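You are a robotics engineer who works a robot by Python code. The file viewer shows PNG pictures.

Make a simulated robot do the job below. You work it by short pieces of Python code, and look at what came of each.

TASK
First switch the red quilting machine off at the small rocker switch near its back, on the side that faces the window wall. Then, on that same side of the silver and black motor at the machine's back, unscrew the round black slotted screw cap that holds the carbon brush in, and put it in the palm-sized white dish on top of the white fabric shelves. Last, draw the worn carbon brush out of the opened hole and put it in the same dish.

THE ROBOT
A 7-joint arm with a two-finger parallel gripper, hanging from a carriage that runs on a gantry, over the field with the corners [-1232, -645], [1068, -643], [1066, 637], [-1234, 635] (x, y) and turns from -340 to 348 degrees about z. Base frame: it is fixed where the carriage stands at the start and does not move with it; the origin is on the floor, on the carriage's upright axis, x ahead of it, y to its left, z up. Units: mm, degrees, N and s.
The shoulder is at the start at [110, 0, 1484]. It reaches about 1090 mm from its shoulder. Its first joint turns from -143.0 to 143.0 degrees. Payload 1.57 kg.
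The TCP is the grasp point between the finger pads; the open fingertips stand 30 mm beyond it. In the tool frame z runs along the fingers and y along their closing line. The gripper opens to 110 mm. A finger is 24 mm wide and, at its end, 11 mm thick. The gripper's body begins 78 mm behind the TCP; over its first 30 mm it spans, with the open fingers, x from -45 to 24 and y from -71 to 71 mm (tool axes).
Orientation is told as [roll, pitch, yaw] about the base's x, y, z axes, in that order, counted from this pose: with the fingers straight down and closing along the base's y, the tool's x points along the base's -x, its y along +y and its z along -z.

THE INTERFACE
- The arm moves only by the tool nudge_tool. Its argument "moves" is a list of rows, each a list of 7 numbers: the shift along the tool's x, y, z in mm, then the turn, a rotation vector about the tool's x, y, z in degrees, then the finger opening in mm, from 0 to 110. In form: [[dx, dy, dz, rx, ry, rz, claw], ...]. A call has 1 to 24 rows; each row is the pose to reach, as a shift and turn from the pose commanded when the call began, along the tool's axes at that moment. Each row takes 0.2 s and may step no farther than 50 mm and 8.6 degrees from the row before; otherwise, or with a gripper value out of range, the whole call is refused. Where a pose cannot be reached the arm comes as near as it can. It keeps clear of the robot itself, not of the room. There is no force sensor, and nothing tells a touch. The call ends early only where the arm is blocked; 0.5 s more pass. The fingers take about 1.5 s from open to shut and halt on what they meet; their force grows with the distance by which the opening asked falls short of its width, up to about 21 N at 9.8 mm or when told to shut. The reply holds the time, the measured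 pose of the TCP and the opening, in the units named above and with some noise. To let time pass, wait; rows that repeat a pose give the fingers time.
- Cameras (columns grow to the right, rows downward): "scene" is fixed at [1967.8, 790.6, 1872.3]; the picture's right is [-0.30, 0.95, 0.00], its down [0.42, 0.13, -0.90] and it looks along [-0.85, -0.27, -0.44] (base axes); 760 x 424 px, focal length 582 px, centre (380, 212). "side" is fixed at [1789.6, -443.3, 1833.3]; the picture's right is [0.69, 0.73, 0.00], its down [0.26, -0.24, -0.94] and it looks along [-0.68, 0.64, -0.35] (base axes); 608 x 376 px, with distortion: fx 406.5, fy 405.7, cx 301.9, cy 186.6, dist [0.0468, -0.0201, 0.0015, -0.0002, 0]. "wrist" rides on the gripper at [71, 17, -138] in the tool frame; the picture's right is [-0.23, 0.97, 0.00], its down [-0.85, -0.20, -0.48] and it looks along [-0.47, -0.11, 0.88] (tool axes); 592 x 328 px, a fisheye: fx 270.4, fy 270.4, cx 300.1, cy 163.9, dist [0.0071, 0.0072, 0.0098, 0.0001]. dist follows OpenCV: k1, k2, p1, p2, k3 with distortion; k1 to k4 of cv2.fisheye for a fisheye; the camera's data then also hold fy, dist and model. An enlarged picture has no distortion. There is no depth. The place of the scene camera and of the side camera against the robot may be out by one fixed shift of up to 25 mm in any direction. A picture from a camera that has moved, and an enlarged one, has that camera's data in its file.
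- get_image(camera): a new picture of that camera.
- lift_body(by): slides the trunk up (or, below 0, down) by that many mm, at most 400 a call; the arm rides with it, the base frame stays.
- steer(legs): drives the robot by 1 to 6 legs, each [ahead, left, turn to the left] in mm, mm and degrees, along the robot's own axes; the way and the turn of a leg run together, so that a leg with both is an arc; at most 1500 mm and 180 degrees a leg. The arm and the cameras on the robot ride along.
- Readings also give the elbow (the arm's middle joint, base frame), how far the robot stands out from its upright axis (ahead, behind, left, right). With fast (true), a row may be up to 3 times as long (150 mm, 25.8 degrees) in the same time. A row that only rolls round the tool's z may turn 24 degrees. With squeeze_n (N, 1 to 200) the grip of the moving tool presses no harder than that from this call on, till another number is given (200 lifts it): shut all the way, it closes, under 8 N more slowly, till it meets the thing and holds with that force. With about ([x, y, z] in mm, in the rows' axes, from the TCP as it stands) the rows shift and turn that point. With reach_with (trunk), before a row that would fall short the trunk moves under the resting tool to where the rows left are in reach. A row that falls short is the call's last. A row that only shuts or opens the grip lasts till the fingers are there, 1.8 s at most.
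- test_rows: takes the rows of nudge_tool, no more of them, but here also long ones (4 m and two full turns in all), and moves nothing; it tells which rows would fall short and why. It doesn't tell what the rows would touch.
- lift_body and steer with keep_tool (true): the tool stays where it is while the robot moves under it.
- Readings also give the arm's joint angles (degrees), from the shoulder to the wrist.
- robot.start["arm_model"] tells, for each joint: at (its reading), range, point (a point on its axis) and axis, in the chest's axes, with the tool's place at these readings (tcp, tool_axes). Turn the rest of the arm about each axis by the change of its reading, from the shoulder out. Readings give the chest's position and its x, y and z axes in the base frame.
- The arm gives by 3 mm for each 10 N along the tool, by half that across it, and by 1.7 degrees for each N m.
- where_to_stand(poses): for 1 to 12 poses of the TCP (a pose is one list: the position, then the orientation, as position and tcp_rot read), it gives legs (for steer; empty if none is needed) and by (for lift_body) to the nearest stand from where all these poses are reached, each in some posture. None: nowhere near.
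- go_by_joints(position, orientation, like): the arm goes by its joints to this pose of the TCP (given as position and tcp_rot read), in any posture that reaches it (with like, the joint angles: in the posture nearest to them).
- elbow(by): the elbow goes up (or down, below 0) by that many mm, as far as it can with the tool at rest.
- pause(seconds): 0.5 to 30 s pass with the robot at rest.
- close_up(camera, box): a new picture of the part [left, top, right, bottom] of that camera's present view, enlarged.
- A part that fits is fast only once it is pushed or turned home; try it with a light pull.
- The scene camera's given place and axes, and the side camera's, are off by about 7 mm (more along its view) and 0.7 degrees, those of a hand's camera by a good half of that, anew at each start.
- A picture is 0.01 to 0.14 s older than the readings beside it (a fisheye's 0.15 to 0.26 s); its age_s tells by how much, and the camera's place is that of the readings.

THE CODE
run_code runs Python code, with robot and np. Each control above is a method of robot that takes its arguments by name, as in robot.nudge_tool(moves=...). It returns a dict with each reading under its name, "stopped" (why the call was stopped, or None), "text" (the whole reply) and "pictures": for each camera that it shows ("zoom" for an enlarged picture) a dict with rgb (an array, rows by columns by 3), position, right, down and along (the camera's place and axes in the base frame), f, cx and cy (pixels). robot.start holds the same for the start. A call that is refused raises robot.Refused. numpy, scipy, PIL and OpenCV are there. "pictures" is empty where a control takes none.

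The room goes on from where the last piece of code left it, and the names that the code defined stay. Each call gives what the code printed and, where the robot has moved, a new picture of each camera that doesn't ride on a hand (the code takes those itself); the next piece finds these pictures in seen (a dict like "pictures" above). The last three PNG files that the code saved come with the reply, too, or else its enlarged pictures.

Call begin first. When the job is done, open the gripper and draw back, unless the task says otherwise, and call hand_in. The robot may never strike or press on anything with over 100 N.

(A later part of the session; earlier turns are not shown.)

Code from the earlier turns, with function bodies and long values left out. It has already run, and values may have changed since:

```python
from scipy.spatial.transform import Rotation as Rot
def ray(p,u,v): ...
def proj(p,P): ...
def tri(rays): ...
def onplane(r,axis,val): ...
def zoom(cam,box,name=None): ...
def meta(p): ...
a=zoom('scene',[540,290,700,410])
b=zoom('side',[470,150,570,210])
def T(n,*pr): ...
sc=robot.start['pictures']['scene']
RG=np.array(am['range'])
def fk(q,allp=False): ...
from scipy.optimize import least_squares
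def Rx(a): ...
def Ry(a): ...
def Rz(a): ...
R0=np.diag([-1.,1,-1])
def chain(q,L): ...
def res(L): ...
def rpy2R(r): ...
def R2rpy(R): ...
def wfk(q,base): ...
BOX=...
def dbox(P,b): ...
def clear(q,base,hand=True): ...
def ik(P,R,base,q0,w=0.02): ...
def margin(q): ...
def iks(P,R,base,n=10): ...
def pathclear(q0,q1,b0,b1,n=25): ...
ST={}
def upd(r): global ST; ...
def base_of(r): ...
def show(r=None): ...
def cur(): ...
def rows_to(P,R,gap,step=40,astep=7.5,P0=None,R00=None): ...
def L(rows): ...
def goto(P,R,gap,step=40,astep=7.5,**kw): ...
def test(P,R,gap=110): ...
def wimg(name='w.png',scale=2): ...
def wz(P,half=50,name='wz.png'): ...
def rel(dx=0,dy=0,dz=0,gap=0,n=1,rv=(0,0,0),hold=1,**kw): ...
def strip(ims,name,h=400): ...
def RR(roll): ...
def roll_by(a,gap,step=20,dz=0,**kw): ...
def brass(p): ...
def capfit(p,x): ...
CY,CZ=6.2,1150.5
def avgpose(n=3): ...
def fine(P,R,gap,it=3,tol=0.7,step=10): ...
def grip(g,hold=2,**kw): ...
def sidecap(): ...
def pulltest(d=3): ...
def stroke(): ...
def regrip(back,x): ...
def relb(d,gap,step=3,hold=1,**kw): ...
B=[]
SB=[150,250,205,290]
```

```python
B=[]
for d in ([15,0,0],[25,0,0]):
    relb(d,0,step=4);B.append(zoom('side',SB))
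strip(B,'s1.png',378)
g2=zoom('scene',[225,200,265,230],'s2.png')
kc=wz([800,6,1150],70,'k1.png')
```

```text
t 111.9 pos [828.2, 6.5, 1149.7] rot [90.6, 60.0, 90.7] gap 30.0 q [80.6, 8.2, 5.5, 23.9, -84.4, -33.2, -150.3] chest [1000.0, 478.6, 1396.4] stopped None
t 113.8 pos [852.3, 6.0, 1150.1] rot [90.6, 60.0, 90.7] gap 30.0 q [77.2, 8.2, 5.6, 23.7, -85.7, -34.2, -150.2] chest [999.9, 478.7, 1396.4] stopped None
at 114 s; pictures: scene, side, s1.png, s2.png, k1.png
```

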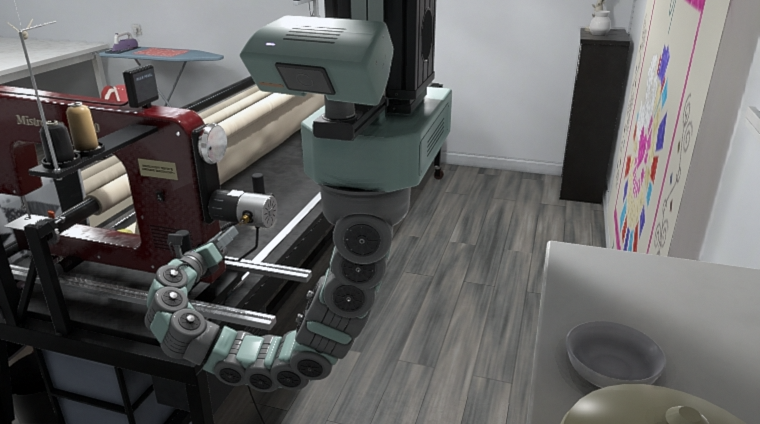

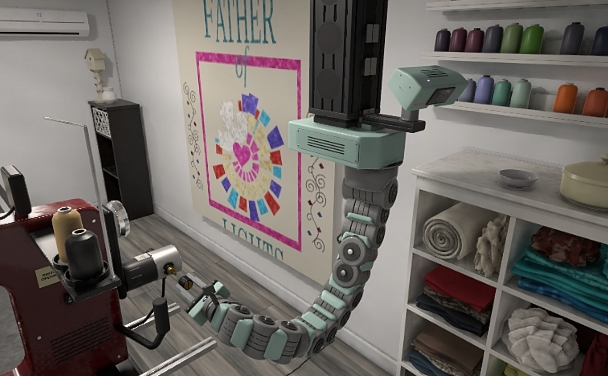

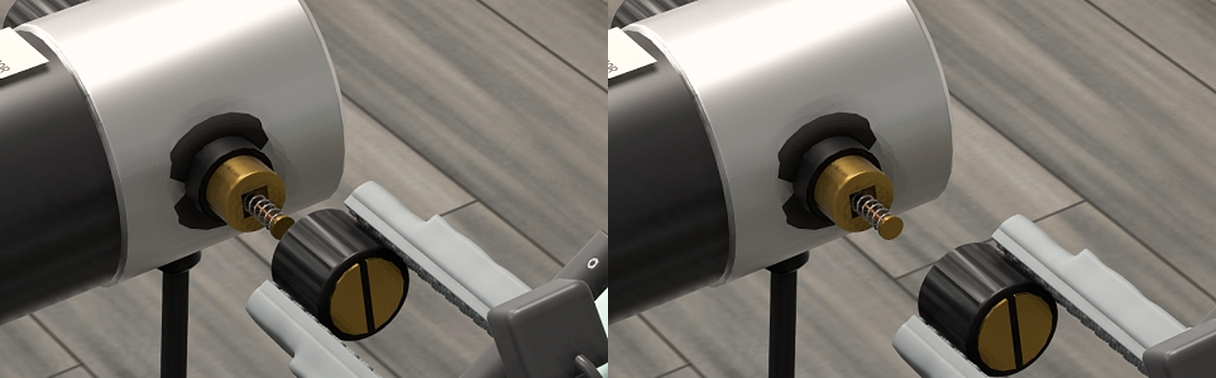

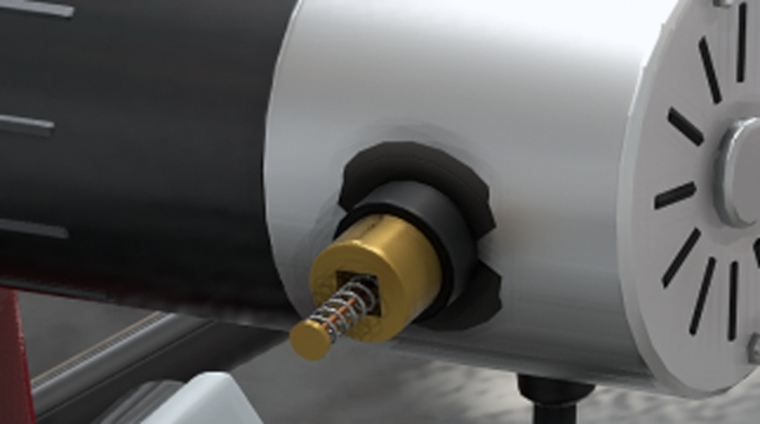

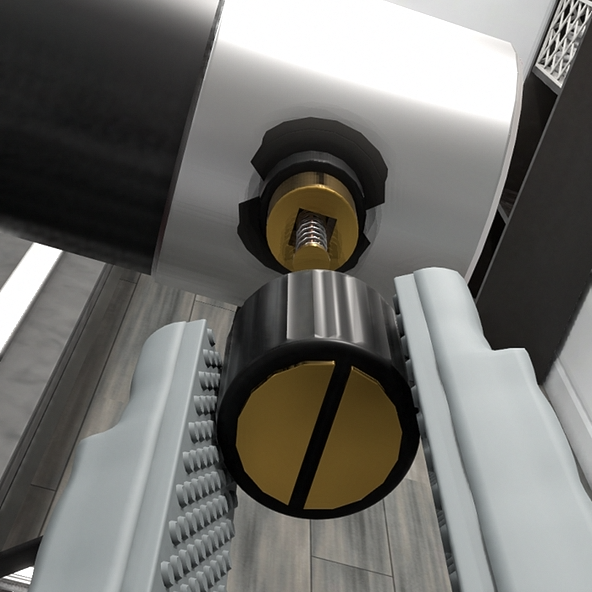

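```python
sd1=zoom('side',[400,0,608,230],'s1.png')
BOX['tray']=([725,-315,1370],[1085,-230,1505]);BOX['pole']=([900,-280,1380],[1130,-200,1740]);BOX['handle']=([862,-112,1000],[902,-73,1162])
BOX['body']=([600,-1100,900],[730,-120,1435]);BOX['motor']=([630,-130,1100],[790,55,1195]);BOX['shelf']=([1055,790,0],[2200,1300,1385])
DISH=np.array([1387,890,1416.])
def RD(az,el,roll=0):  # tool points toward azimuth az, el degrees below level, camera on top
    return Rz(np.radians(az))@Ry(np.radians(el-90))@R0@Rz(np.radians(180+roll))
print(RD(90,45))
```

```text
[[-0.    1.    0.  ]
 [ 0.71  0.    0.71]
 [ 0.71  0.   -0.71]]
at 114 s; pictures: s1.png
```

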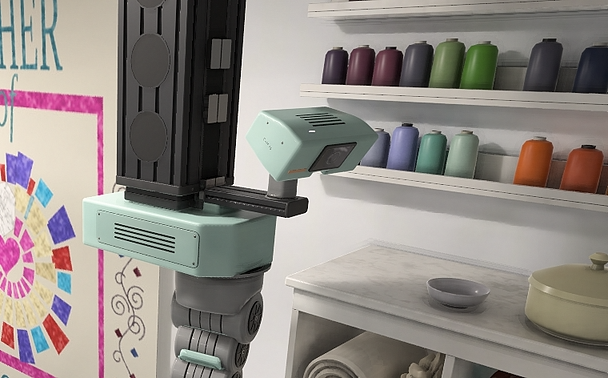

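```python
BOX['wshelf']=([1000,1020,1600],[2200,1300,2300])
BOX['pot']=([1490,800,1380],[1800,1100,1540])
res_=[]
for bx,by in ((1000,480),(1000,300),(1000,200),(850,400),(700,450),(600,550),(800,300)):
    base=[bx,by,1412,0];d=DISH[:2]-np.array([bx+110,by]);az=np.degrees(np.arctan2(d[1],d[0]))
    for el in (40,50,60):
        out=[]
        for P in ([1387,890,1410.],[1387,890,1480.]):
            q,e=ik(np.array(P),RD(az,el),base,np.array([-az,25,0,15,0,-35,170.]),w=0.002);out.append((round(e),round(margin(q)),clear(q,base,False),q.round()))
        print(bx,by,round(np.linalg.norm(d)),round(az),el,out[0],out[1][:2])
```

```text
1000 480 495 56 40 (193, 0, (-36, 'pot'), array([-65.,  26.,  36.,  23.,  82., -39., 172.])) (102, 0)
1000 480 495 56 50 (119, 0, (-15, 'shelf'), array([-135.,   37.,   36.,   17.,  -40.,  -39.,  153.])) (102, 0)
1000 480 495 56 60 (115, 0, (-17, 'shelf'), array([-134.,   37.,   36.,   15.,  -41.,  -39.,  153.])) (115, 0)
1000 300 652 65 40 (42, 0, (96, 'shelf'), array([-112.,   30.,   36.,   18.,   19.,  -39.,  172.])) (10, 0)
1000 300 652 65 50 (13, 0, (105, 'pot'), array([-123.,   35.,   36.,   15.,   -5.,  -39.,  158.])) (20, 0)
1000 300 652 65 60 (16, 0, (103, 'pot'), array([-121.,   37.,   33.,   13.,  -15.,  -39.,  157.])) (55, 0)
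1000 200 744 68 40 (0, 0, (96, 'shelf'), array([-108.,   30.,   30.,   16.,   17.,  -35.,  172.])) (0, 0)
1000 200 744 68 50 (0, 0, (103, 'pot'), array([-93.,  32.,  17.,  15.,   4., -39., 172.])) (0, 0)
1000 200 744 68 60 (0, 0, (95, 'pot'), array([-86.,  37.,  11.,   9.,  -5., -38., 172.])) (32, 0)
850 400 650 49 40 (44, 0, (47, 'shelf'), array([-96.,  30.,  36.,  18.,  19., -39., 172.])) (11, 0)
850 400 650 49 50 (14, 0, (42, 'shelf'), array([-108.,   35.,   36.,   15.,   -6.,  -39.,  158.])) (20, 0)
850 400 650 49 60 (17, 0, (45, 'shelf'), array([-106.,   37.,   33.,   13.,  -15.,  -39.,  156.])) (56, 0)
700 450 726 37 40 (0, 0, (37, 'shelf'), array([-82.,  29.,  34.,  17.,  21., -36., 172.])) (0, 0)
700 450 726 37 50 (0, 0, (22, 'shelf'), array([-71.,  32.,  23.,  15.,   5., -39., 169.])) (0, 0)
700 450 726 37 60 (0, 0, (48, 'shelf'), array([-63.,  36.,  16.,  10.,  -7., -39., 168.])) (33, 0)
600 550 758 27 40 (0, 0, (-6, 'shelf'), array([-62.,  30.,  27.,  16.,  14., -35., 172.])) (0, 0)
600 550 758 27 50 (0, 0, (-8, 'shelf'), array([-49.,  33.,  15.,  14.,   2., -38., 172.])) (4, 0)
600 550 758 27 60 (6, 0, (45, 'shelf'), array([-44.,  37.,  10.,   8.,  -5., -37., 172.])) (37, 0)
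800 300 759 51 40 (0, 0, (94, 'shelf'), array([-86.,  30.,  27.,  16.,  14., -35., 172.])) (0, 0)
800 300 759 51 50 (0, 0, (104, 'shelf'), array([-74.,  33.,  15.,  14.,   2., -37., 172.])) (4, 0)
800 300 759 51 60 (7, 0, (119, 'pot'), array([-68.,  37.,  10.,   8.,  -5., -37., 172.])) (38, 0)
at 114 s; pictures: none, as the robot has not moved
```

```python
base=[0,0,1412,0]
for el in (40,45,50):
  for D in (780,830,880):
    for daz in (-25,0,25):
        out=[]
        for z in (1410.,1490.):
            P=np.array([110+D,0,z]);R=RD(daz,el)
            def f(q):
                t,M,pts=wfk(q,base);mid=RG.mean(1);hw=(RG[:,1]-RG[:,0])/2
                return np.r_[t-P,Rot.from_matrix(M@R.T).as_rotvec()*300,0.3*((q-mid)/hw)**8]
            s=least_squares(f,np.array([0,28,0,15,-20,-33,-160.]),bounds=(RG[:,0],RG[:,1]),max_nfev=80)
            out.append((round(np.linalg.norm(s.fun[:6])),round(margin(s.x)),s.x.round()))
        print(el,D,daz,out)
```

```text
40 780 -25 [(0, 12, array([  11.,   31.,  -16.,   13.,  -33.,  -35., -155.])), (0, 3, array([  -4.,   36.,   -4.,   10.,  -27.,  -34., -159.]))]
40 780 0 [(0, 7, array([  42.,   34.,  -28.,   11.,   -4.,  -31., -165.])), (0, 2, array([  24.,   36.,  -15.,   12.,    2.,  -34., -170.]))]
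40 780 25 [(65, 0, array([  60.,   37.,  -34.,    8.,   20.,  -26., -172.])), (70, 0, array([  50.,   37.,  -26.,   11.,   23.,  -30., -172.]))]
40 830 -25 [(0, 7, array([  -4.,   35.,   -4.,    7.,  -26.,  -30., -153.])), (22, 0, array([  -7.,   37.,   -1.,    6.,  -25.,  -30., -156.]))]
40 830 0 [(0, 2, array([  26.,   35.,  -17.,    8.,   -1.,  -28., -170.])), (14, 0, array([  16.,   37.,  -10.,    8.,    2.,  -30., -172.]))]
40 830 25 [(82, 0, array([  51.,   37.,  -30.,    6.,   16.,  -24., -172.])), (92, 0, array([  43.,   37.,  -24.,    9.,   19.,  -27., -172.]))]
40 880 -25 [(26, 0, array([  -7.,   37.,   -1.,    2.,  -25.,  -24., -149.])), (53, 0, array([  -7.,   37.,   -1.,    5.,  -24.,  -27., -154.]))]
40 880 0 [(15, 0, array([  14.,   37.,   -9.,    3.,    1.,  -23., -172.])), (43, 0, array([  11.,   37.,   -7.,    6.,   -1.,  -26., -172.]))]
40 880 25 [(103, 0, array([  42.,   37.,  -26.,    4.,   12.,  -21., -172.])), (115, 0, array([  37.,   37.,  -21.,    7.,   14.,  -25., -172.]))]
45 780 -25 [(0, 10, array([  11.,   34.,  -14.,   11.,  -25.,  -35., -152.])), (9, 0, array([  -7.,   37.,   -2.,    9.,  -24.,  -35., -159.]))]
45 780 0 [(0, 5, array([  35.,   34.,  -22.,   11.,   -0.,  -33., -167.])), (4, 0, array([  18.,   37.,  -11.,   10.,    4.,  -34., -172.]))]
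45 780 25 [(70, 0, array([  55.,   37.,  -31.,    9.,   20.,  -28., -172.])), (78, 0, array([  45.,   37.,  -24.,   11.,   23.,  -32., -172.]))]
45 830 -25 [(6, 0, array([  -7.,   37.,   -1.,    4.,  -23.,  -29., -153.])), (37, 0, array([  -7.,   37.,   -1.,    7.,  -23.,  -31., -157.]))]
45 830 0 [(0, 0, array([  19.,   37.,  -12.,    5.,    3.,  -28., -172.])), (30, 0, array([  13.,   37.,   -9.,    8.,    2.,  -31., -172.]))]
45 830 25 [(90, 0, array([  47.,   37.,  -28.,    7.,   16.,  -26., -172.])), (101, 0, array([  40.,   37.,  -22.,    9.,   18.,  -29., -172.]))]
45 880 -25 [(40, 0, array([  -6.,   37.,   -1.,    2.,  -22.,  -26., -151.])), (68, 0, array([  -6.,   37.,   -1.,    5.,  -22.,  -28., -156.]))]
45 880 0 [(31, 0, array([  12.,   37.,   -8.,    3.,    0.,  -25., -172.])), (59, 0, array([  10.,   37.,   -7.,    6.,   -0.,  -27., -172.]))]
45 880 25 [(111, 0, array([  39.,   37.,  -24.,    5.,   12.,  -23., -172.])), (125, 0, array([  34.,   37.,  -20.,    7.,   14.,  -26., -172.]))]
50 780 -25 [(0, 6, array([  -1.,   35.,   -5.,    9.,  -21.,  -35., -156.])), (25, 0, array([  -7.,   37.,   -2.,    9.,  -22.,  -36., -160.]))]
50 780 0 [(0, 2, array([  25.,   35.,  -16.,   10.,    3.,  -34., -170.])), (20, 0, array([  15.,   37.,   -9.,   10.,    3.,  -36., -172.]))]
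50 780 25 [(77, 0, array([  51.,   37.,  -29.,    9.,   20.,  -30., -172.])), (87, 0, array([  42.,   37.,  -22.,   11.,   23.,  -33., -172.]))]
50 830 -25 [(21, 0, array([  -6.,   37.,   -1.,    4.,  -20.,  -30., -154.])), (53, 0, array([  -6.,   37.,   -1.,    7.,  -20.,  -32., -158.]))]
50 830 0 [(16, 0, array([  16.,   37.,  -10.,    5.,    3.,  -30., -172.])), (47, 0, array([  12.,   37.,   -8.,    8.,    1.,  -32., -172.]))]
50 830 25 [(98, 0, array([  44.,   37.,  -26.,    7.,   16.,  -28., -172.])), (112, 0, array([  37.,   37.,  -20.,    9.,   18.,  -31., -172.]))]
50 880 -25 [(55, 0, array([  -5.,   37.,   -1.,    3.,  -19.,  -27., -153.])), (84, 0, array([  -5.,   37.,   -1.,    6.,  -19.,  -29., -157.]))]
50 880 0 [(47, 0, array([  10.,   37.,   -7.,    3.,    0.,  -26., -172.])), (76, 0, array([   9.,   37.,   -6.,    6.,   -0.,  -29., -172.]))]
50 880 25 [(121, 0, array([  36.,   37.,  -23.,    5.,   12.,  -25., -172.])), (137, 0, array([  32.,   37.,  -18.,    7.,   14.,  -28., -172.]))]
at 114 s; pictures: none, as the robot has not moved
```

```python
goto([870,60,1215],RR(-30),0,step=20)
q=np.array(ST['joint angles']);b_=base_of(ST)
print(pathclear(q,q,b_,[b_[0],b_[1],b_[2],45]))
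upd(robot.steer(legs=[[0,0,45]]));show();print(ST['robot x, y, heading'])
w=wimg()
```

```text
t 115.1 pos [869.6, 62.3, 1215.6] rot [89.9, 60.2, 90.0] gap 30.0 q [78.8, 7.5, 0.5, 28.5, -97.8, -32.9, -167.0] chest [999.9, 478.7, 1396.5] stopped None
(51, 'motor', np.float64(0.0))
t 117.5 pos [1203.6, 90.4, 1215.7] rot [89.9, 60.1, 135.3] gap 30.0 q [78.8, 7.5, 0.6, 28.5, -97.8, -32.9, -166.9] chest [999.9, 478.7, 1396.5] stopped None
[1002.7, 477.9, 46.1]
at 117 s; pictures: scene, side, w.png
```

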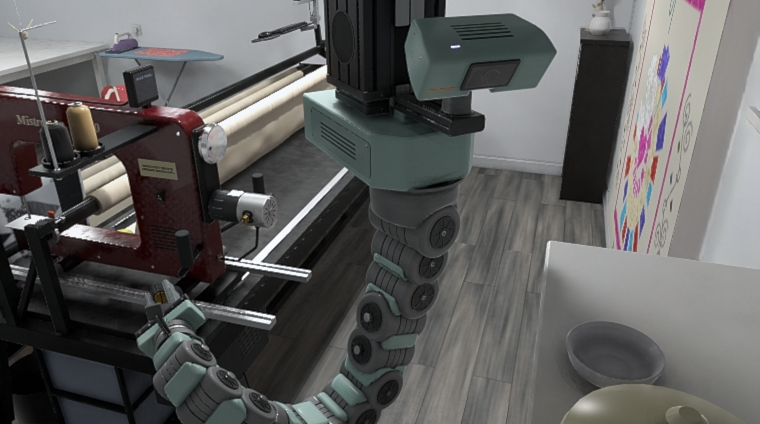

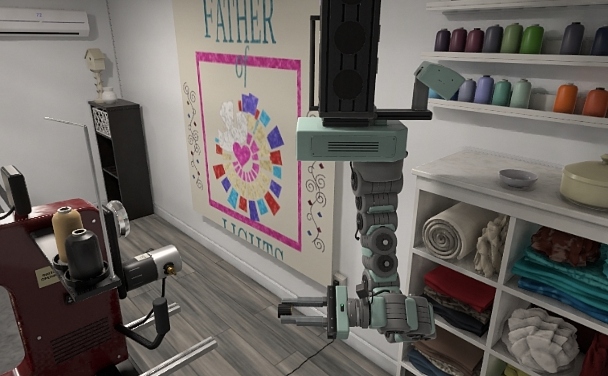

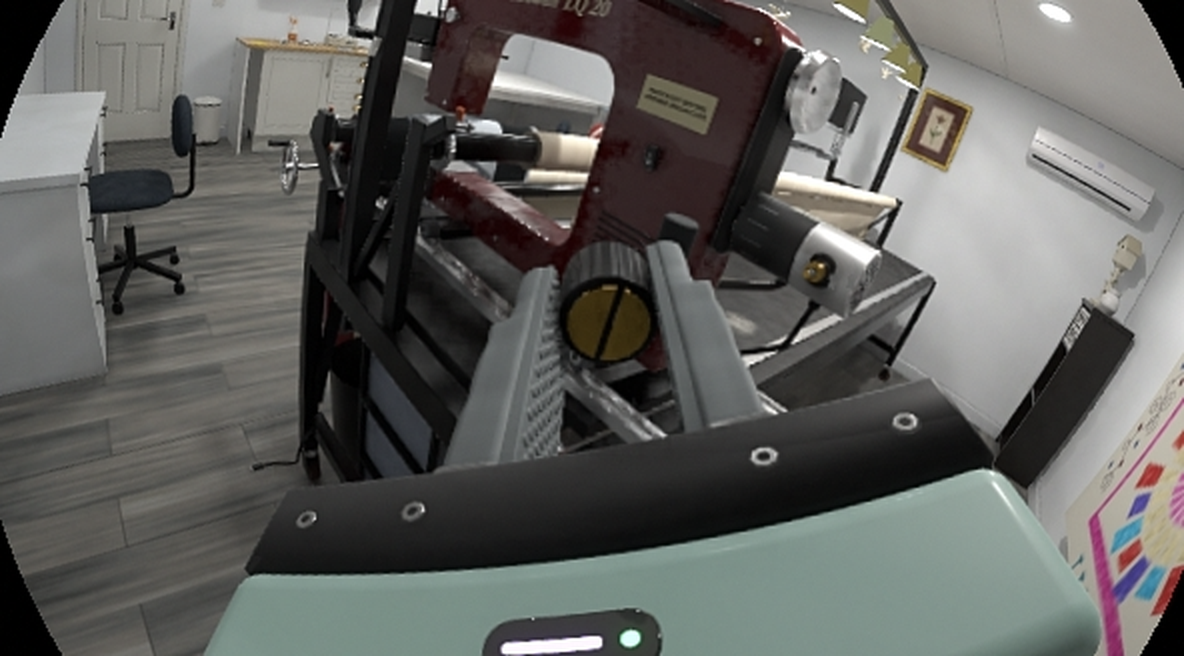

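```python
def steer_to(x=None,y=None,h=None,**kw):
    b=base_of(ST);hh=ST['robot x, y, heading'][2];legs=[]
    if h is not None and abs(h-hh)>0.3: legs.append([0,0,h-hh]);hh=h
    if x is not None:
        d=Rz(-np.radians(hh))@np.array([x-b[0],y-b[1],0]);legs.append([d[0],d[1],0])
    upd(robot.steer(legs=L(legs),**kw));show();print(ST['robot x, y, heading'],ST['stands out'])
steer_to(1000,330,None)
steer_to(960,230,85)
w=wimg()
qb=np.array([77,35,-4,11,-28,-35,-158.]);q0=np.array(ST['joint angles']);b_=base_of(ST)
for s_ in np.linspace(0,1,6):
    q=q0+(qb-q0)*s_;t,M,pts=wfk(q,b_);print(t,M[:,2],pts[:,0].max(),clear(q,b_))
```

```text
t 118.7 pos [1207.3, -59.9, 1215.2] rot [90.0, 60.1, 135.3] gap 30.0 q [78.8, 7.5, 0.6, 28.4, -97.8, -32.9, -166.8] chest [1003.6, 329.2, 1396.6] stopped None
[1002.3, 330.6, 46.0] [334.0, 169.0, 100.0, 487.0]
t 121.9 pos [1368.4, 64.1, 1214.7] rot [90.0, 60.2, 175.1] gap 30.0 q [78.8, 7.5, 0.6, 28.5, -97.8, -32.9, -166.9] chest [963.3, 230.4, 1395.7] stopped None
[962.2, 232.3, 86.1] [335.0, 168.0, 100.0, 486.0]
[1368.57   64.64 1215.16] [-0.08 -1.    0.  ] 1387.978696744049 (228, 'table')
[1494.97   87.08 1216.9 ] [ 0.1  -0.97 -0.21] 1477.0261655761192 (272, 'table')
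[1607.04  137.6  1245.62] [ 0.3  -0.87 -0.38] 1555.0924490075436 (317, 'shelf')
[1692.34  211.31 1300.79] [ 0.48 -0.71 -0.51] 1609.1489826213303 (299, 'shelf')
[1740.48  299.83 1376.68] [ 0.62 -0.5  -0.6 ] 1632.8643287739108 (291, 'pot')
[1745.72  393.06 1463.45] [ 0.71 -0.28 -0.65] 1623.1077469805027 (281, 'pot')
at 122 s; pictures: scene, side, w.png
```

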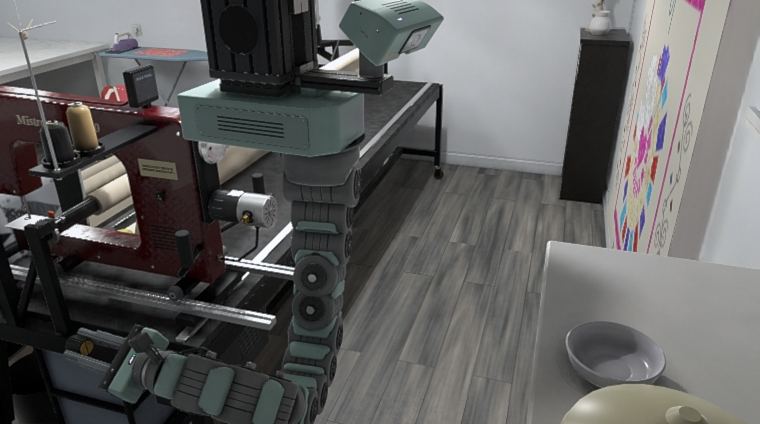

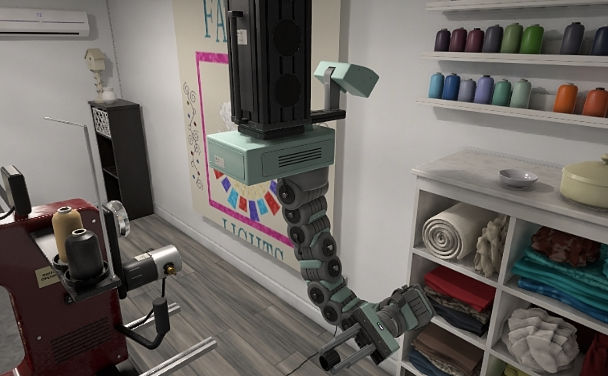

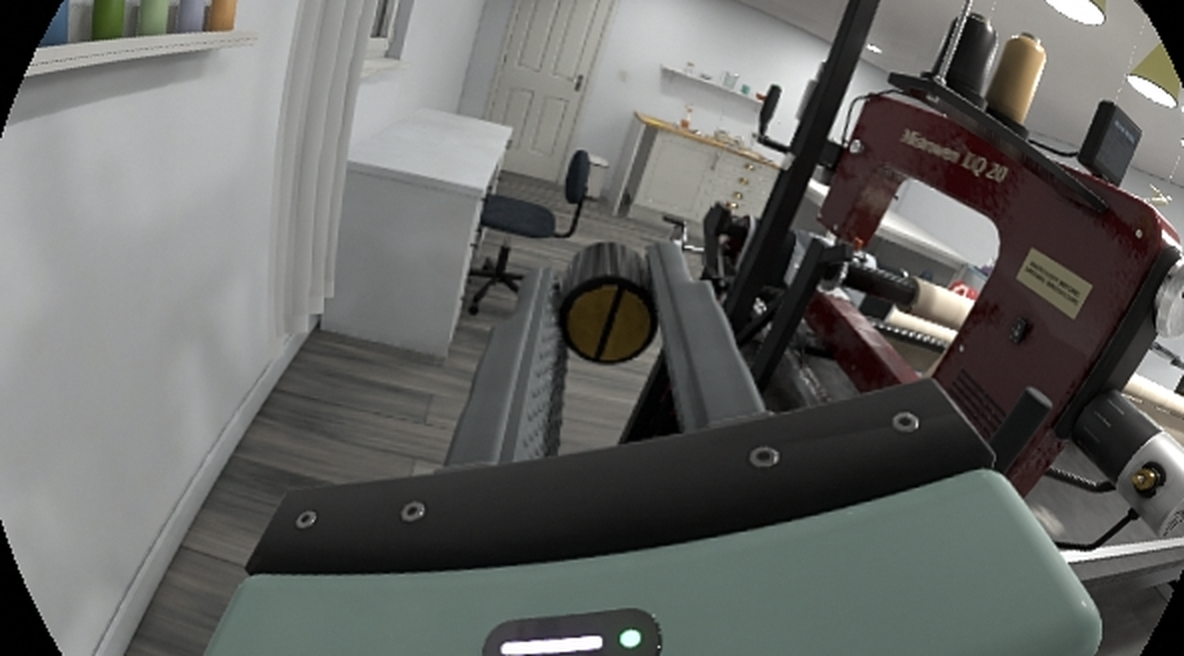

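```python
for uv in [(205,535),(130,650),(300,360)]: print(onplane(ray(w,uv[0]/2,uv[1]/2),2,0))
xw=onplane(ray(w,205/2,535/2),2,0)[0]
for uv in [(250,35),(10,75)]: print(onplane(ray(w,uv[0]/2,uv[1]/2),0,xw-100))
```

```text
[2056.3  -575.84    0.  ]
[2102.32 -197.23    0.  ]
[ 2078.25 -1430.32     0.  ]
[1956.3  -754.52 1205.21]
[1956.3  -229.03 1192.33]
at 122 s; pictures: none, as the robot has not moved
```

```python
steer_to(h=97)
def jrows(q0,q1,gap,step=30,astep=5):
    b=base_of(ST);t0,M0,_=wfk(q0,b)
    for n in range(2,200):
        rows=[];ok=True;tp,Mp=t0,M0
        for k in range(1,n+1):
            t,M,_=wfk(q0+(q1-q0)*k/n,b)
            if np.linalg.norm(t-tp)>step or Rot.from_matrix(Mp.T@M).magnitude()*57.3>astep: ok=False;break
            tp,Mp=t,M;rows.append([*(M0.T@(t-t0)),*Rot.from_matrix(M0.T@M).as_rotvec(degrees=True),gap])
        if ok: return rows
def jmove(q1,gap,parts=3,**kw):
    for i in range(parts):
        q0=np.array(ST['joint angles']);qq=q0+(q1-q0)/(parts-i)
        pc=pathclear(q0,qq,base_of(ST),base_of(ST),10)
        if pc[0]<40: print('too near',pc);return
        rows=jrows(q0,qq,gap,**kw);assert len(rows)<=24
        upd(robot.nudge_tool(moves=L(rows)));show();print('   wanted',qq.round(1),pc)
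        if ST['stopped'] or 'out of reach' in ST['text']: print(ST['text']);return
qb=np.array([77,35,-4,12,-28,-35,-158.])
jmove(qb,0,4)
```

```text
t 123.2 pos [1392.4, 145.2, 1214.8] rot [90.1, 60.1, -173.8] gap 30.0 q [78.8, 7.5, 0.6, 28.5, -97.8, -32.9, -166.9] chest [963.4, 230.7, 1395.7] stopped None
[963.4, 231.3, 97.3] [335.0, 168.0, 100.0, 486.0]
t 124.9 pos [1540.1, 205.6, 1226.3] rot [57.4, 61.0, 171.2] gap 30.0 q [83.0, 14.6, -5.9, 24.1, -87.1, -32.1, -165.1] chest [963.3, 230.7, 1396.2] stopped None
   wanted [  78.4   14.4   -0.5   24.4  -80.4  -33.4 -164.7] (249, 'shelf', np.float64(1.0))
t 126.6 pos [1651.6, 309.1, 1291.0] rot [31.7, 60.8, 164.4] gap 30.0 q [86.6, 21.2, -10.8, 19.7, -74.1, -32.4, -161.9] chest [963.3, 231.6, 1397.1] stopped None
   wanted [  81.    21.4   -5.3   20.1  -67.4  -33.1 -162.7] (212, 'shelf', np.float64(1.0))
t 128.2 pos [1708.8, 431.0, 1387.0] rot [12.0, 58.4, 163.9] gap 30.0 q [94.1, 28.7, -16.4, 14.5, -55.0, -33.7, -155.7] chest [963.3, 231.5, 1396.7] stopped None
   wanted [  81.8   28.1   -7.4   15.8  -51.   -33.7 -160. ] (194, 'pot', np.float64(1.0))
t 129.9 pos [1698.4, 536.0, 1494.5] rot [-5.3, 52.6, 164.4] gap 30.0 q [90.0, 36.2, -11.6, 10.5, -25.2, -34.8, -151.6] chest [963.3, 231.5, 1396.7] stopped None
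   wanted [  77.   35.   -4.   12.  -28.  -35. -158.] (174, 'pot', np.float64(1.0))
at 130 s; pictures: scene, side
```

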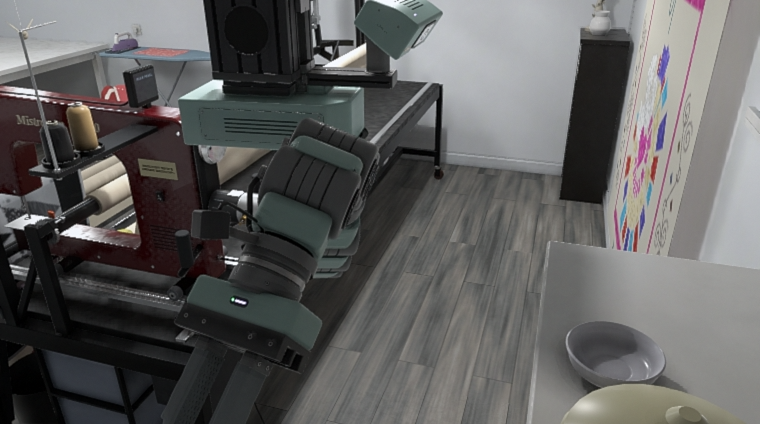

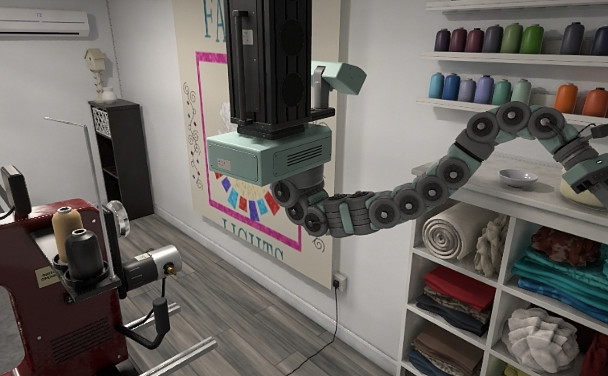

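```python
T('pot knob',(sc,684,413),(sd1,600,257))
print('pot left rim', onplane(ray(sd1,531,276),1,900))
upd(robot.lift_body(by=14));show()
q=np.array(ST['joint angles']);b_=base_of(ST);print(b_)
b1=[800,200,b_[2],b_[3]];b2=[800,200,b_[2],135]
print(pathclear(q,q,b_,b1),pathclear(q,q,b1,b2));t,M,pts=wfk(q,b2);print(t,M,pts)
```

```text
pot knob [1566.96  919.1  1513.51] [7.3, 7.3]
pot left rim [1482.53  900.   1456.98]
t 130.7 pos [1698.6, 535.6, 1508.1] rot [-5.3, 52.6, 164.5] gap 30.0 q [90.8, 36.4, -12.0, 10.4, -24.8, -34.8, -151.2] chest [962.5, 231.1, 1410.2] stopped None
[962.5, 231.1, 1410.2, np.float64(97.10014222142756)]
(180, 'pot', np.float64(0.0)) (89, 'pot', np.float64(0.5))
[1193.06  892.15 1510.2 ] [[ 0.56  0.45  0.7 ]
 [ 0.23 -0.89  0.39]
 [ 0.8  -0.06 -0.6 ]] [[ 722.22  277.78 1495.2 ]
 [ 722.22  277.78 1410.24]
 [ 749.93  304.73 1357.82]
 [ 794.53  348.11 1338.56]
 [ 838.65  391.   1359.98]
 [ 872.34  442.66 1380.93]
 [ 894.16  500.85 1400.51]
 [ 912.86  555.39 1430.88]
 [ 927.81  604.49 1471.03]
 [ 938.52  646.53 1519.66]
 [ 944.63  680.08 1575.07]
 [ 950.19  710.6  1625.49]
 [ 982.89  757.93 1656.02]
 [1030.47  802.08 1650.7 ]
 [1072.34  825.28 1614.52]]
at 131 s; pictures: scene, side
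```

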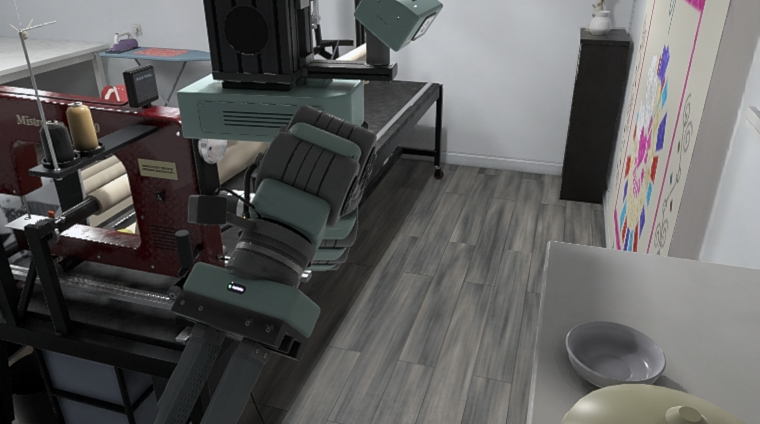

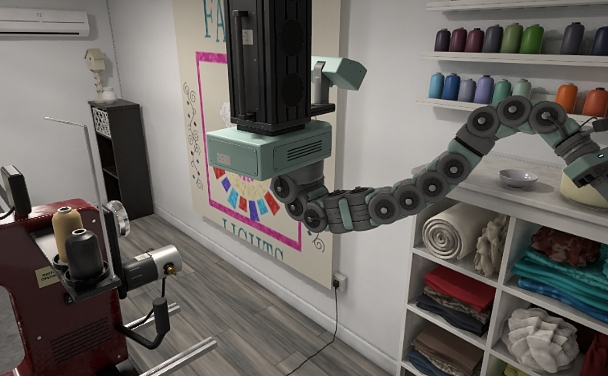

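```python
steer_to(800,200,None)
steer_to(h=134)
d1=wimg();dz1=wz(DISH,90,'k1.png')
```

```text
t 132.3 pos [1536.0, 504.8, 1506.1] rot [-5.3, 52.6, 164.4] gap 30.0 q [90.8, 36.4, -12.0, 10.4, -24.8, -34.8, -151.1] chest [798.9, 199.6, 1409.2] stopped None
[796.8, 202.5, 97.1] [335.0, 140.0, 100.0, 805.0]
t 134.6 pos [1206.3, 884.0, 1508.5] rot [-5.2, 52.6, -158.7] gap 30.0 q [90.8, 36.4, -12.0, 10.4, -24.8, -34.8, -151.2] chest [799.3, 199.7, 1409.2] stopped None
[799.4, 200.8, 134.0] [335.0, 140.0, 100.0, 805.0]
at 135 s; pictures: scene, side, w.png, k1.png
```

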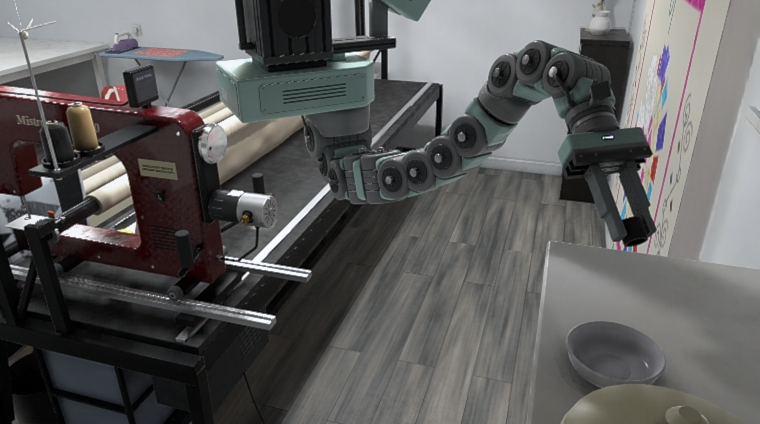

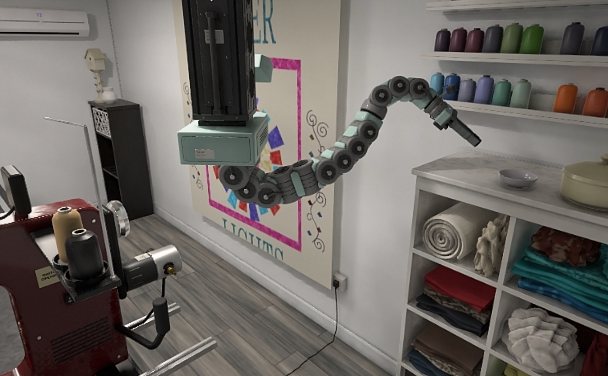

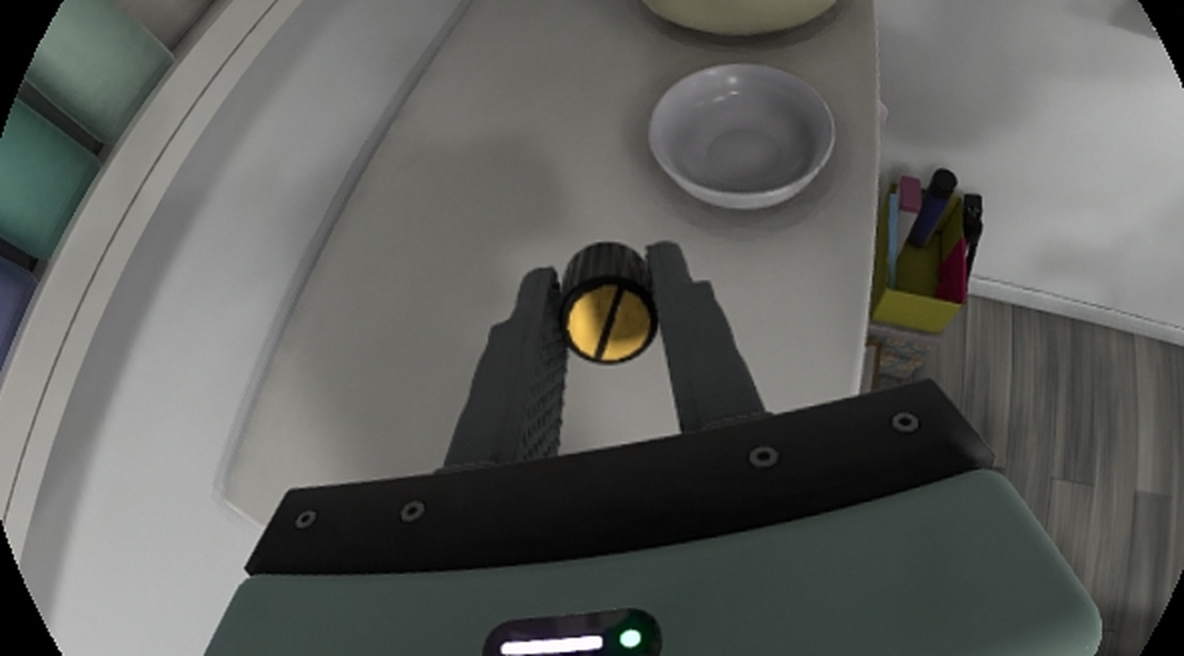

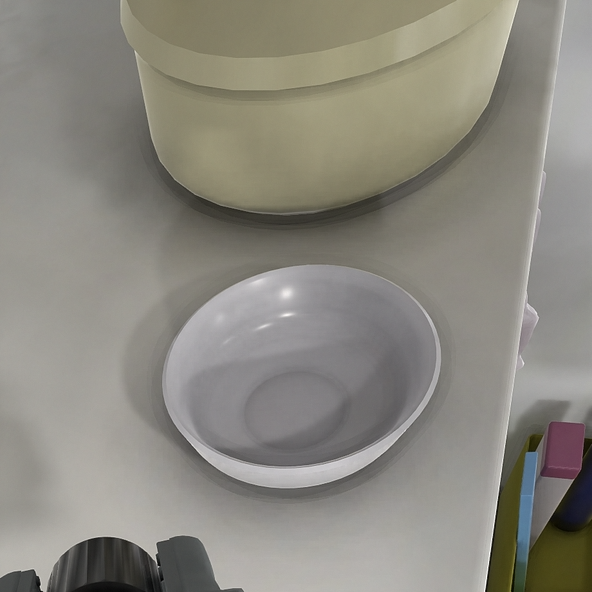

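```python
steer_to(930,200,None)
dz2=wz(DISH,100,'k2.png');print(dz1['position'],dz2['position'])
```

```text
t 136.1 pos [1333.4, 884.3, 1509.0] rot [-5.2, 52.6, -158.6] gap 30.0 q [90.8, 36.4, -12.0, 10.4, -24.8, -34.8, -151.1] chest [930.2, 198.8, 1409.7] stopped None
[928.9, 203.5, 134.1] [335.0, 140.0, 100.0, 805.0]
[1155.7  833.4 1648.3] [1283.7  834.9 1647.6]
at 136 s; pictures: scene, side, k2.png
```

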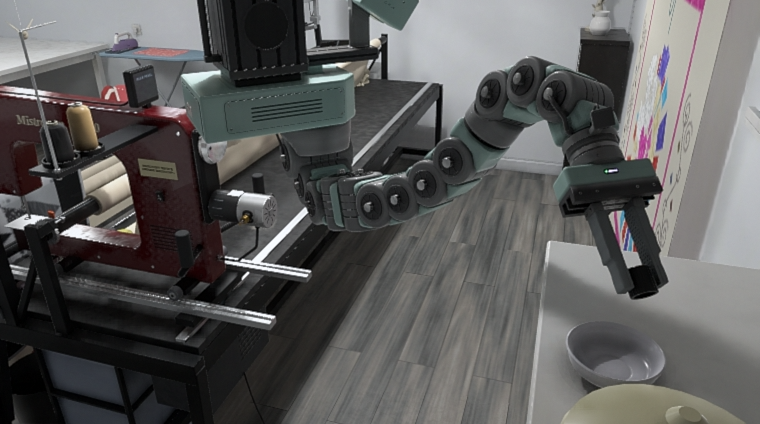

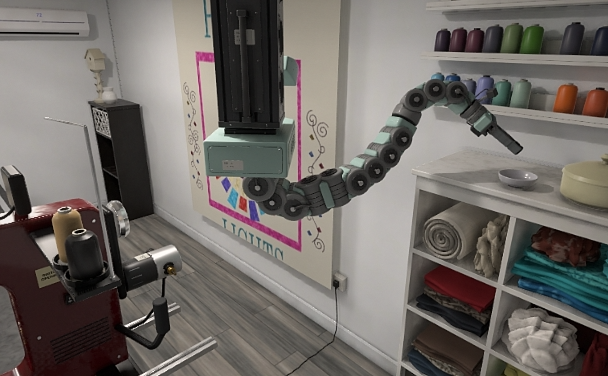

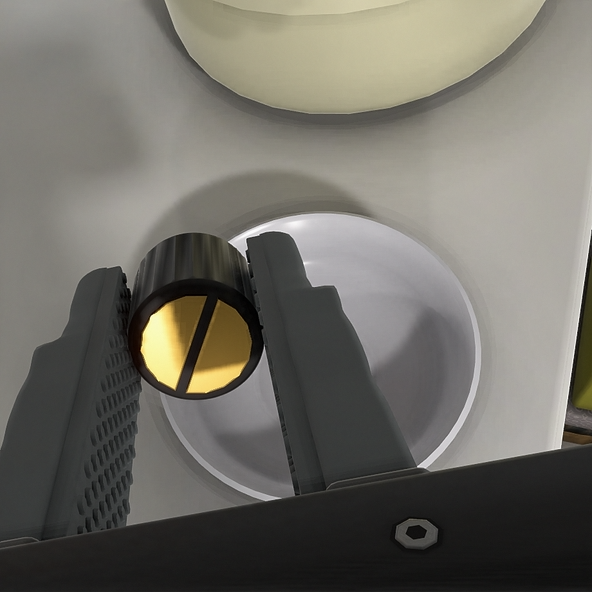

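```python
rim1=[(163,388),(175,337),(215,295),(270,270),(320,264),(380,277),(425,313),(441,355),(425,405),(370,447),(290,467),(220,457),(178,425)]
rim2=[(235,236),(275,218),(320,212),(380,222),(440,260),(472,310),(481,360),(468,415),(432,462),(262,499),(210,474),(175,432),(161,395)]
def f(x):
    o=[]
    for p,pp in ((dz1,rim1),(dz2,rim2)):
        for u,v in pp: o.append(np.linalg.norm(onplane(ray(p,u,v),2,x[2])[:2]-x[:2])-x[3])
    return o
s=least_squares(f,[1387,890,1416,60]);print(s.x,np.std(s.fun));DR=s.x
o,d=ray(dz1,297,411);t=((DR[:2]-o[:2])@d[:2])/(d[:2]@d[:2]);print('floor',o+d*t);FZ=(o+d*t)[2]
print(onplane(ray(dz1,245,413),2,FZ),onplane(ray(dz1,349,405),2,FZ))
# fixed cameras
rs=[(189,183),(215,138),(300,110),(400,125),(500,180),(543,255),(520,300),(440,321),(330,305),(240,255)];rd=[(174,143),(200,126),(260,122),(340,135),(400,158),(416,176),(395,190),(330,194),(250,183),(195,163)]
def f(x):
    o=[]
    for p,pp in ((a,rs),(b,rd)):
        for u,v in pp: o.append(np.linalg.norm(onplane(ray(p,u,v),2,x[2])[:2]-x[:2])-x[3])
    return o
s=least_squares(f,[1387,890,1416,60]);print(s.x,np.std(s.fun))
o,d=ray(a,352,285);t=((s.x[:2]-o[:2])@d[:2])/(d[:2]@d[:2]);print('floor fixed',o+d*t)
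```

```text
[1370.59  873.78 1420.22   52.54] 0.7939463610312821
floor [1370.98  871.55 1390.29]
[1367.77  893.58 1390.29] [1376.18  850.71 1390.29]
[1358.34  893.95 1409.57   55.98] 6.679812766466483
floor fixed [1358.6   895.51 1384.02]
at 136 s; pictures: none, as the robot has not moved
```

```python
BOX['pot']=([1465,790,1380],[1800,1100,1540])
DC=np.array([1370.8,873.2]);AZ=28
RP=RD(AZ,45);ua=np.array([np.cos(np.radians(AZ)),np.sin(np.radians(AZ))])
PXY=DC-9*ua
steer_to(965,200,None)
for z in (1480,1425):
    q,e=ik(np.r_[PXY,z],RP,base_of(ST),np.array(ST['joint angles']));print(q,e,margin(q))
print(robot.test_rows(moves=L(rows_to(np.r_[PXY,1470],RP,0)))['text'])
```

```text
t 137.1 pos [1369.3, 885.4, 1508.6] rot [-5.2, 52.6, -158.6] gap 30.0 q [90.8, 36.4, -12.0, 10.4, -24.8, -34.8, -151.2] chest [964.1, 200.4, 1409.9] stopped None
[966.4, 195.7, 134.5] [335.0, 140.0, 100.0, 805.0]
[  92.33   36.61  -11.71   10.26  -19.75  -37.01 -155.11] 9.463202938443202e-05 1.1777401814550714
[  97.88   33.1   -16.8    13.07  -25.83  -37.48 -155.14] 0.0006358749143065346 4.560794737996936
every row is in reach
at 137 s; pictures: scene, side
```

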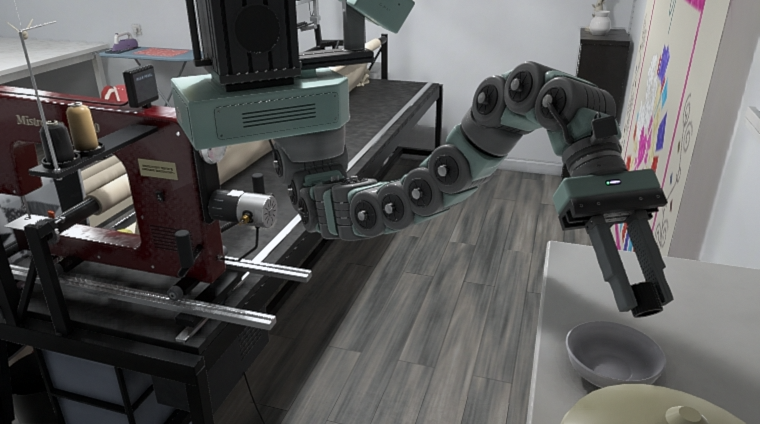

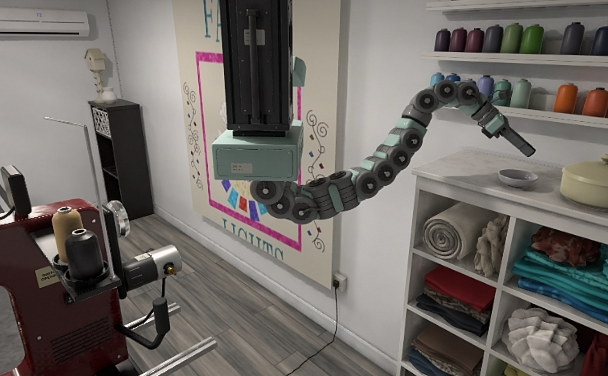

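```python
goto(np.r_[PXY,1460],RP,0,step=10,astep=3)
def dishviews():
    global dA,dB,dW
    dA=zoom('scene',[540,285,700,405],'s1.png');dB=zoom('side',[465,135,565,205],'s2.png');dW=wz(np.r_[DC,1405],90,'k1.png')
dishviews()
```

```text
t 138.7 pos [1364.7, 869.6, 1458.8] rot [0.0, 45.1, -152.0] gap 30.0 q [92.8, 35.0, -12.7, 11.7, -22.6, -37.4, -155.9] chest [964.1, 200.4, 1409.9] stopped None
at 139 s; pictures: scene, side, s1.png, s2.png, k1.png
```

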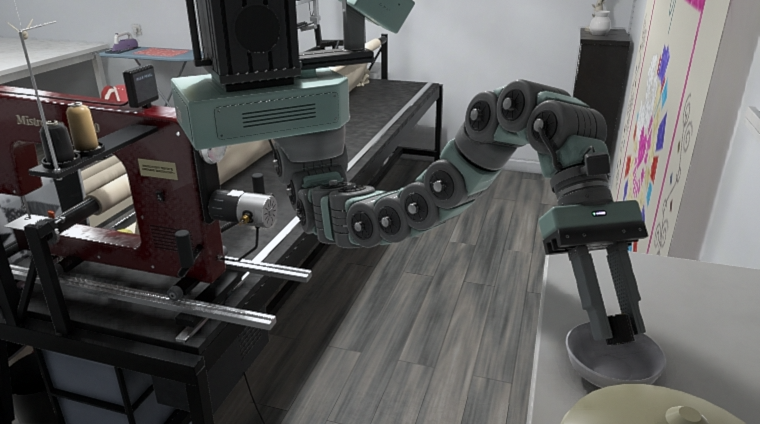

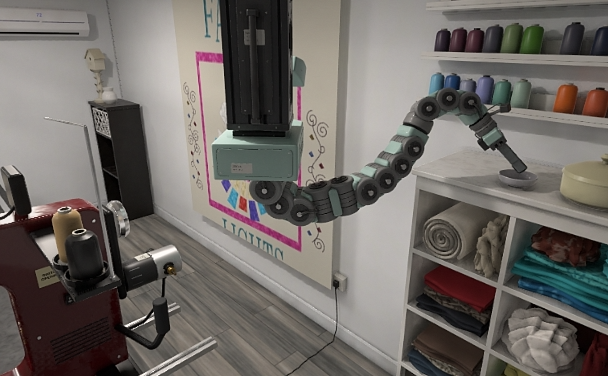

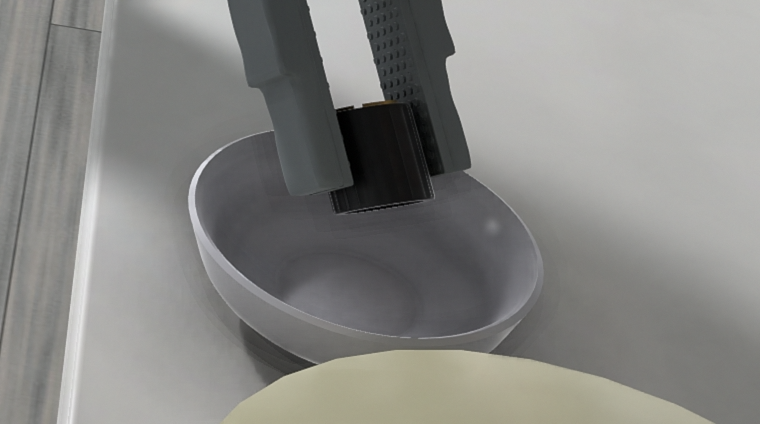

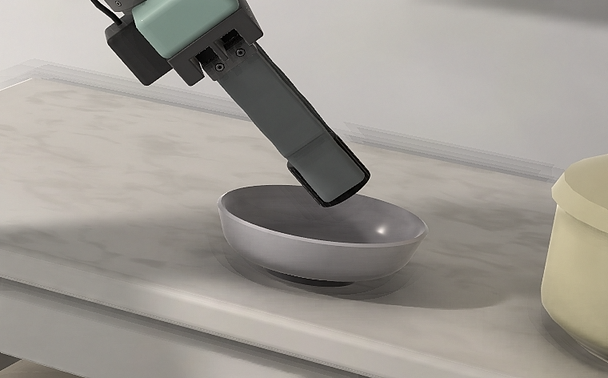

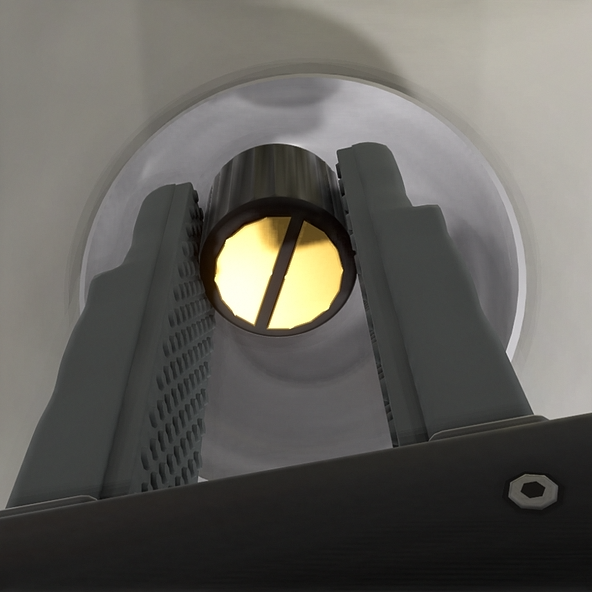

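```python
rim3=[(80,290),(90,225),(130,155),(200,101),(290,74),(380,85),(450,128),(500,190),(526,265),(520,330),(507,365)]
def f(x):
    o=[]
    for p,pp in ((dz1,rim1),(dz2,rim2),(dW,rim3)):
        for u,v in pp: o.append(np.linalg.norm(onplane(ray(p,u,v),2,x[2])[:2]-x[:2])-x[3])
    return o
s=least_squares(f,[1387,890,1416,60]);print(s.x,np.std(s.fun))
P,R=cur();low=P+R@np.array([-16,0,27]);print(low)
T('cap low',(dA,383,209),(dB,326,206))
T('dish ctr',(dA,366,233),(dB,322,215))
```

```text
[1371.71  873.34 1418.78   52.89] 1.0538120970476965
[1371.61  873.28 1428.41]
cap low [1364.05  897.69 1420.28] [7.32, 7.32]
dish ctr [1365.41  893.92 1413.43] [4.79, 4.79]
at 139 s; pictures: none, as the robot has not moved
```

```python
relb([0,-0.5,-20],0,step=5);relb([0,0,-11],0,step=3,hold=2)
dishviews()
```

```text
t 140.2 pos [1364.4, 868.3, 1440.4] rot [0.2, 45.0, -152.0] gap 30.0 q [93.6, 33.6, -13.8, 12.9, -25.1, -37.6, -156.6] chest [964.1, 200.4, 1409.9] stopped None
t 141.6 pos [1363.4, 869.5, 1428.4] rot [0.1, 45.1, -152.0] gap 30.0 q [94.0, 32.9, -14.4, 13.5, -26.5, -37.7, -157.0] chest [964.1, 200.4, 1409.9] stopped None
at 142 s; pictures: scene, side, s1.png, s2.png, k1.png
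```

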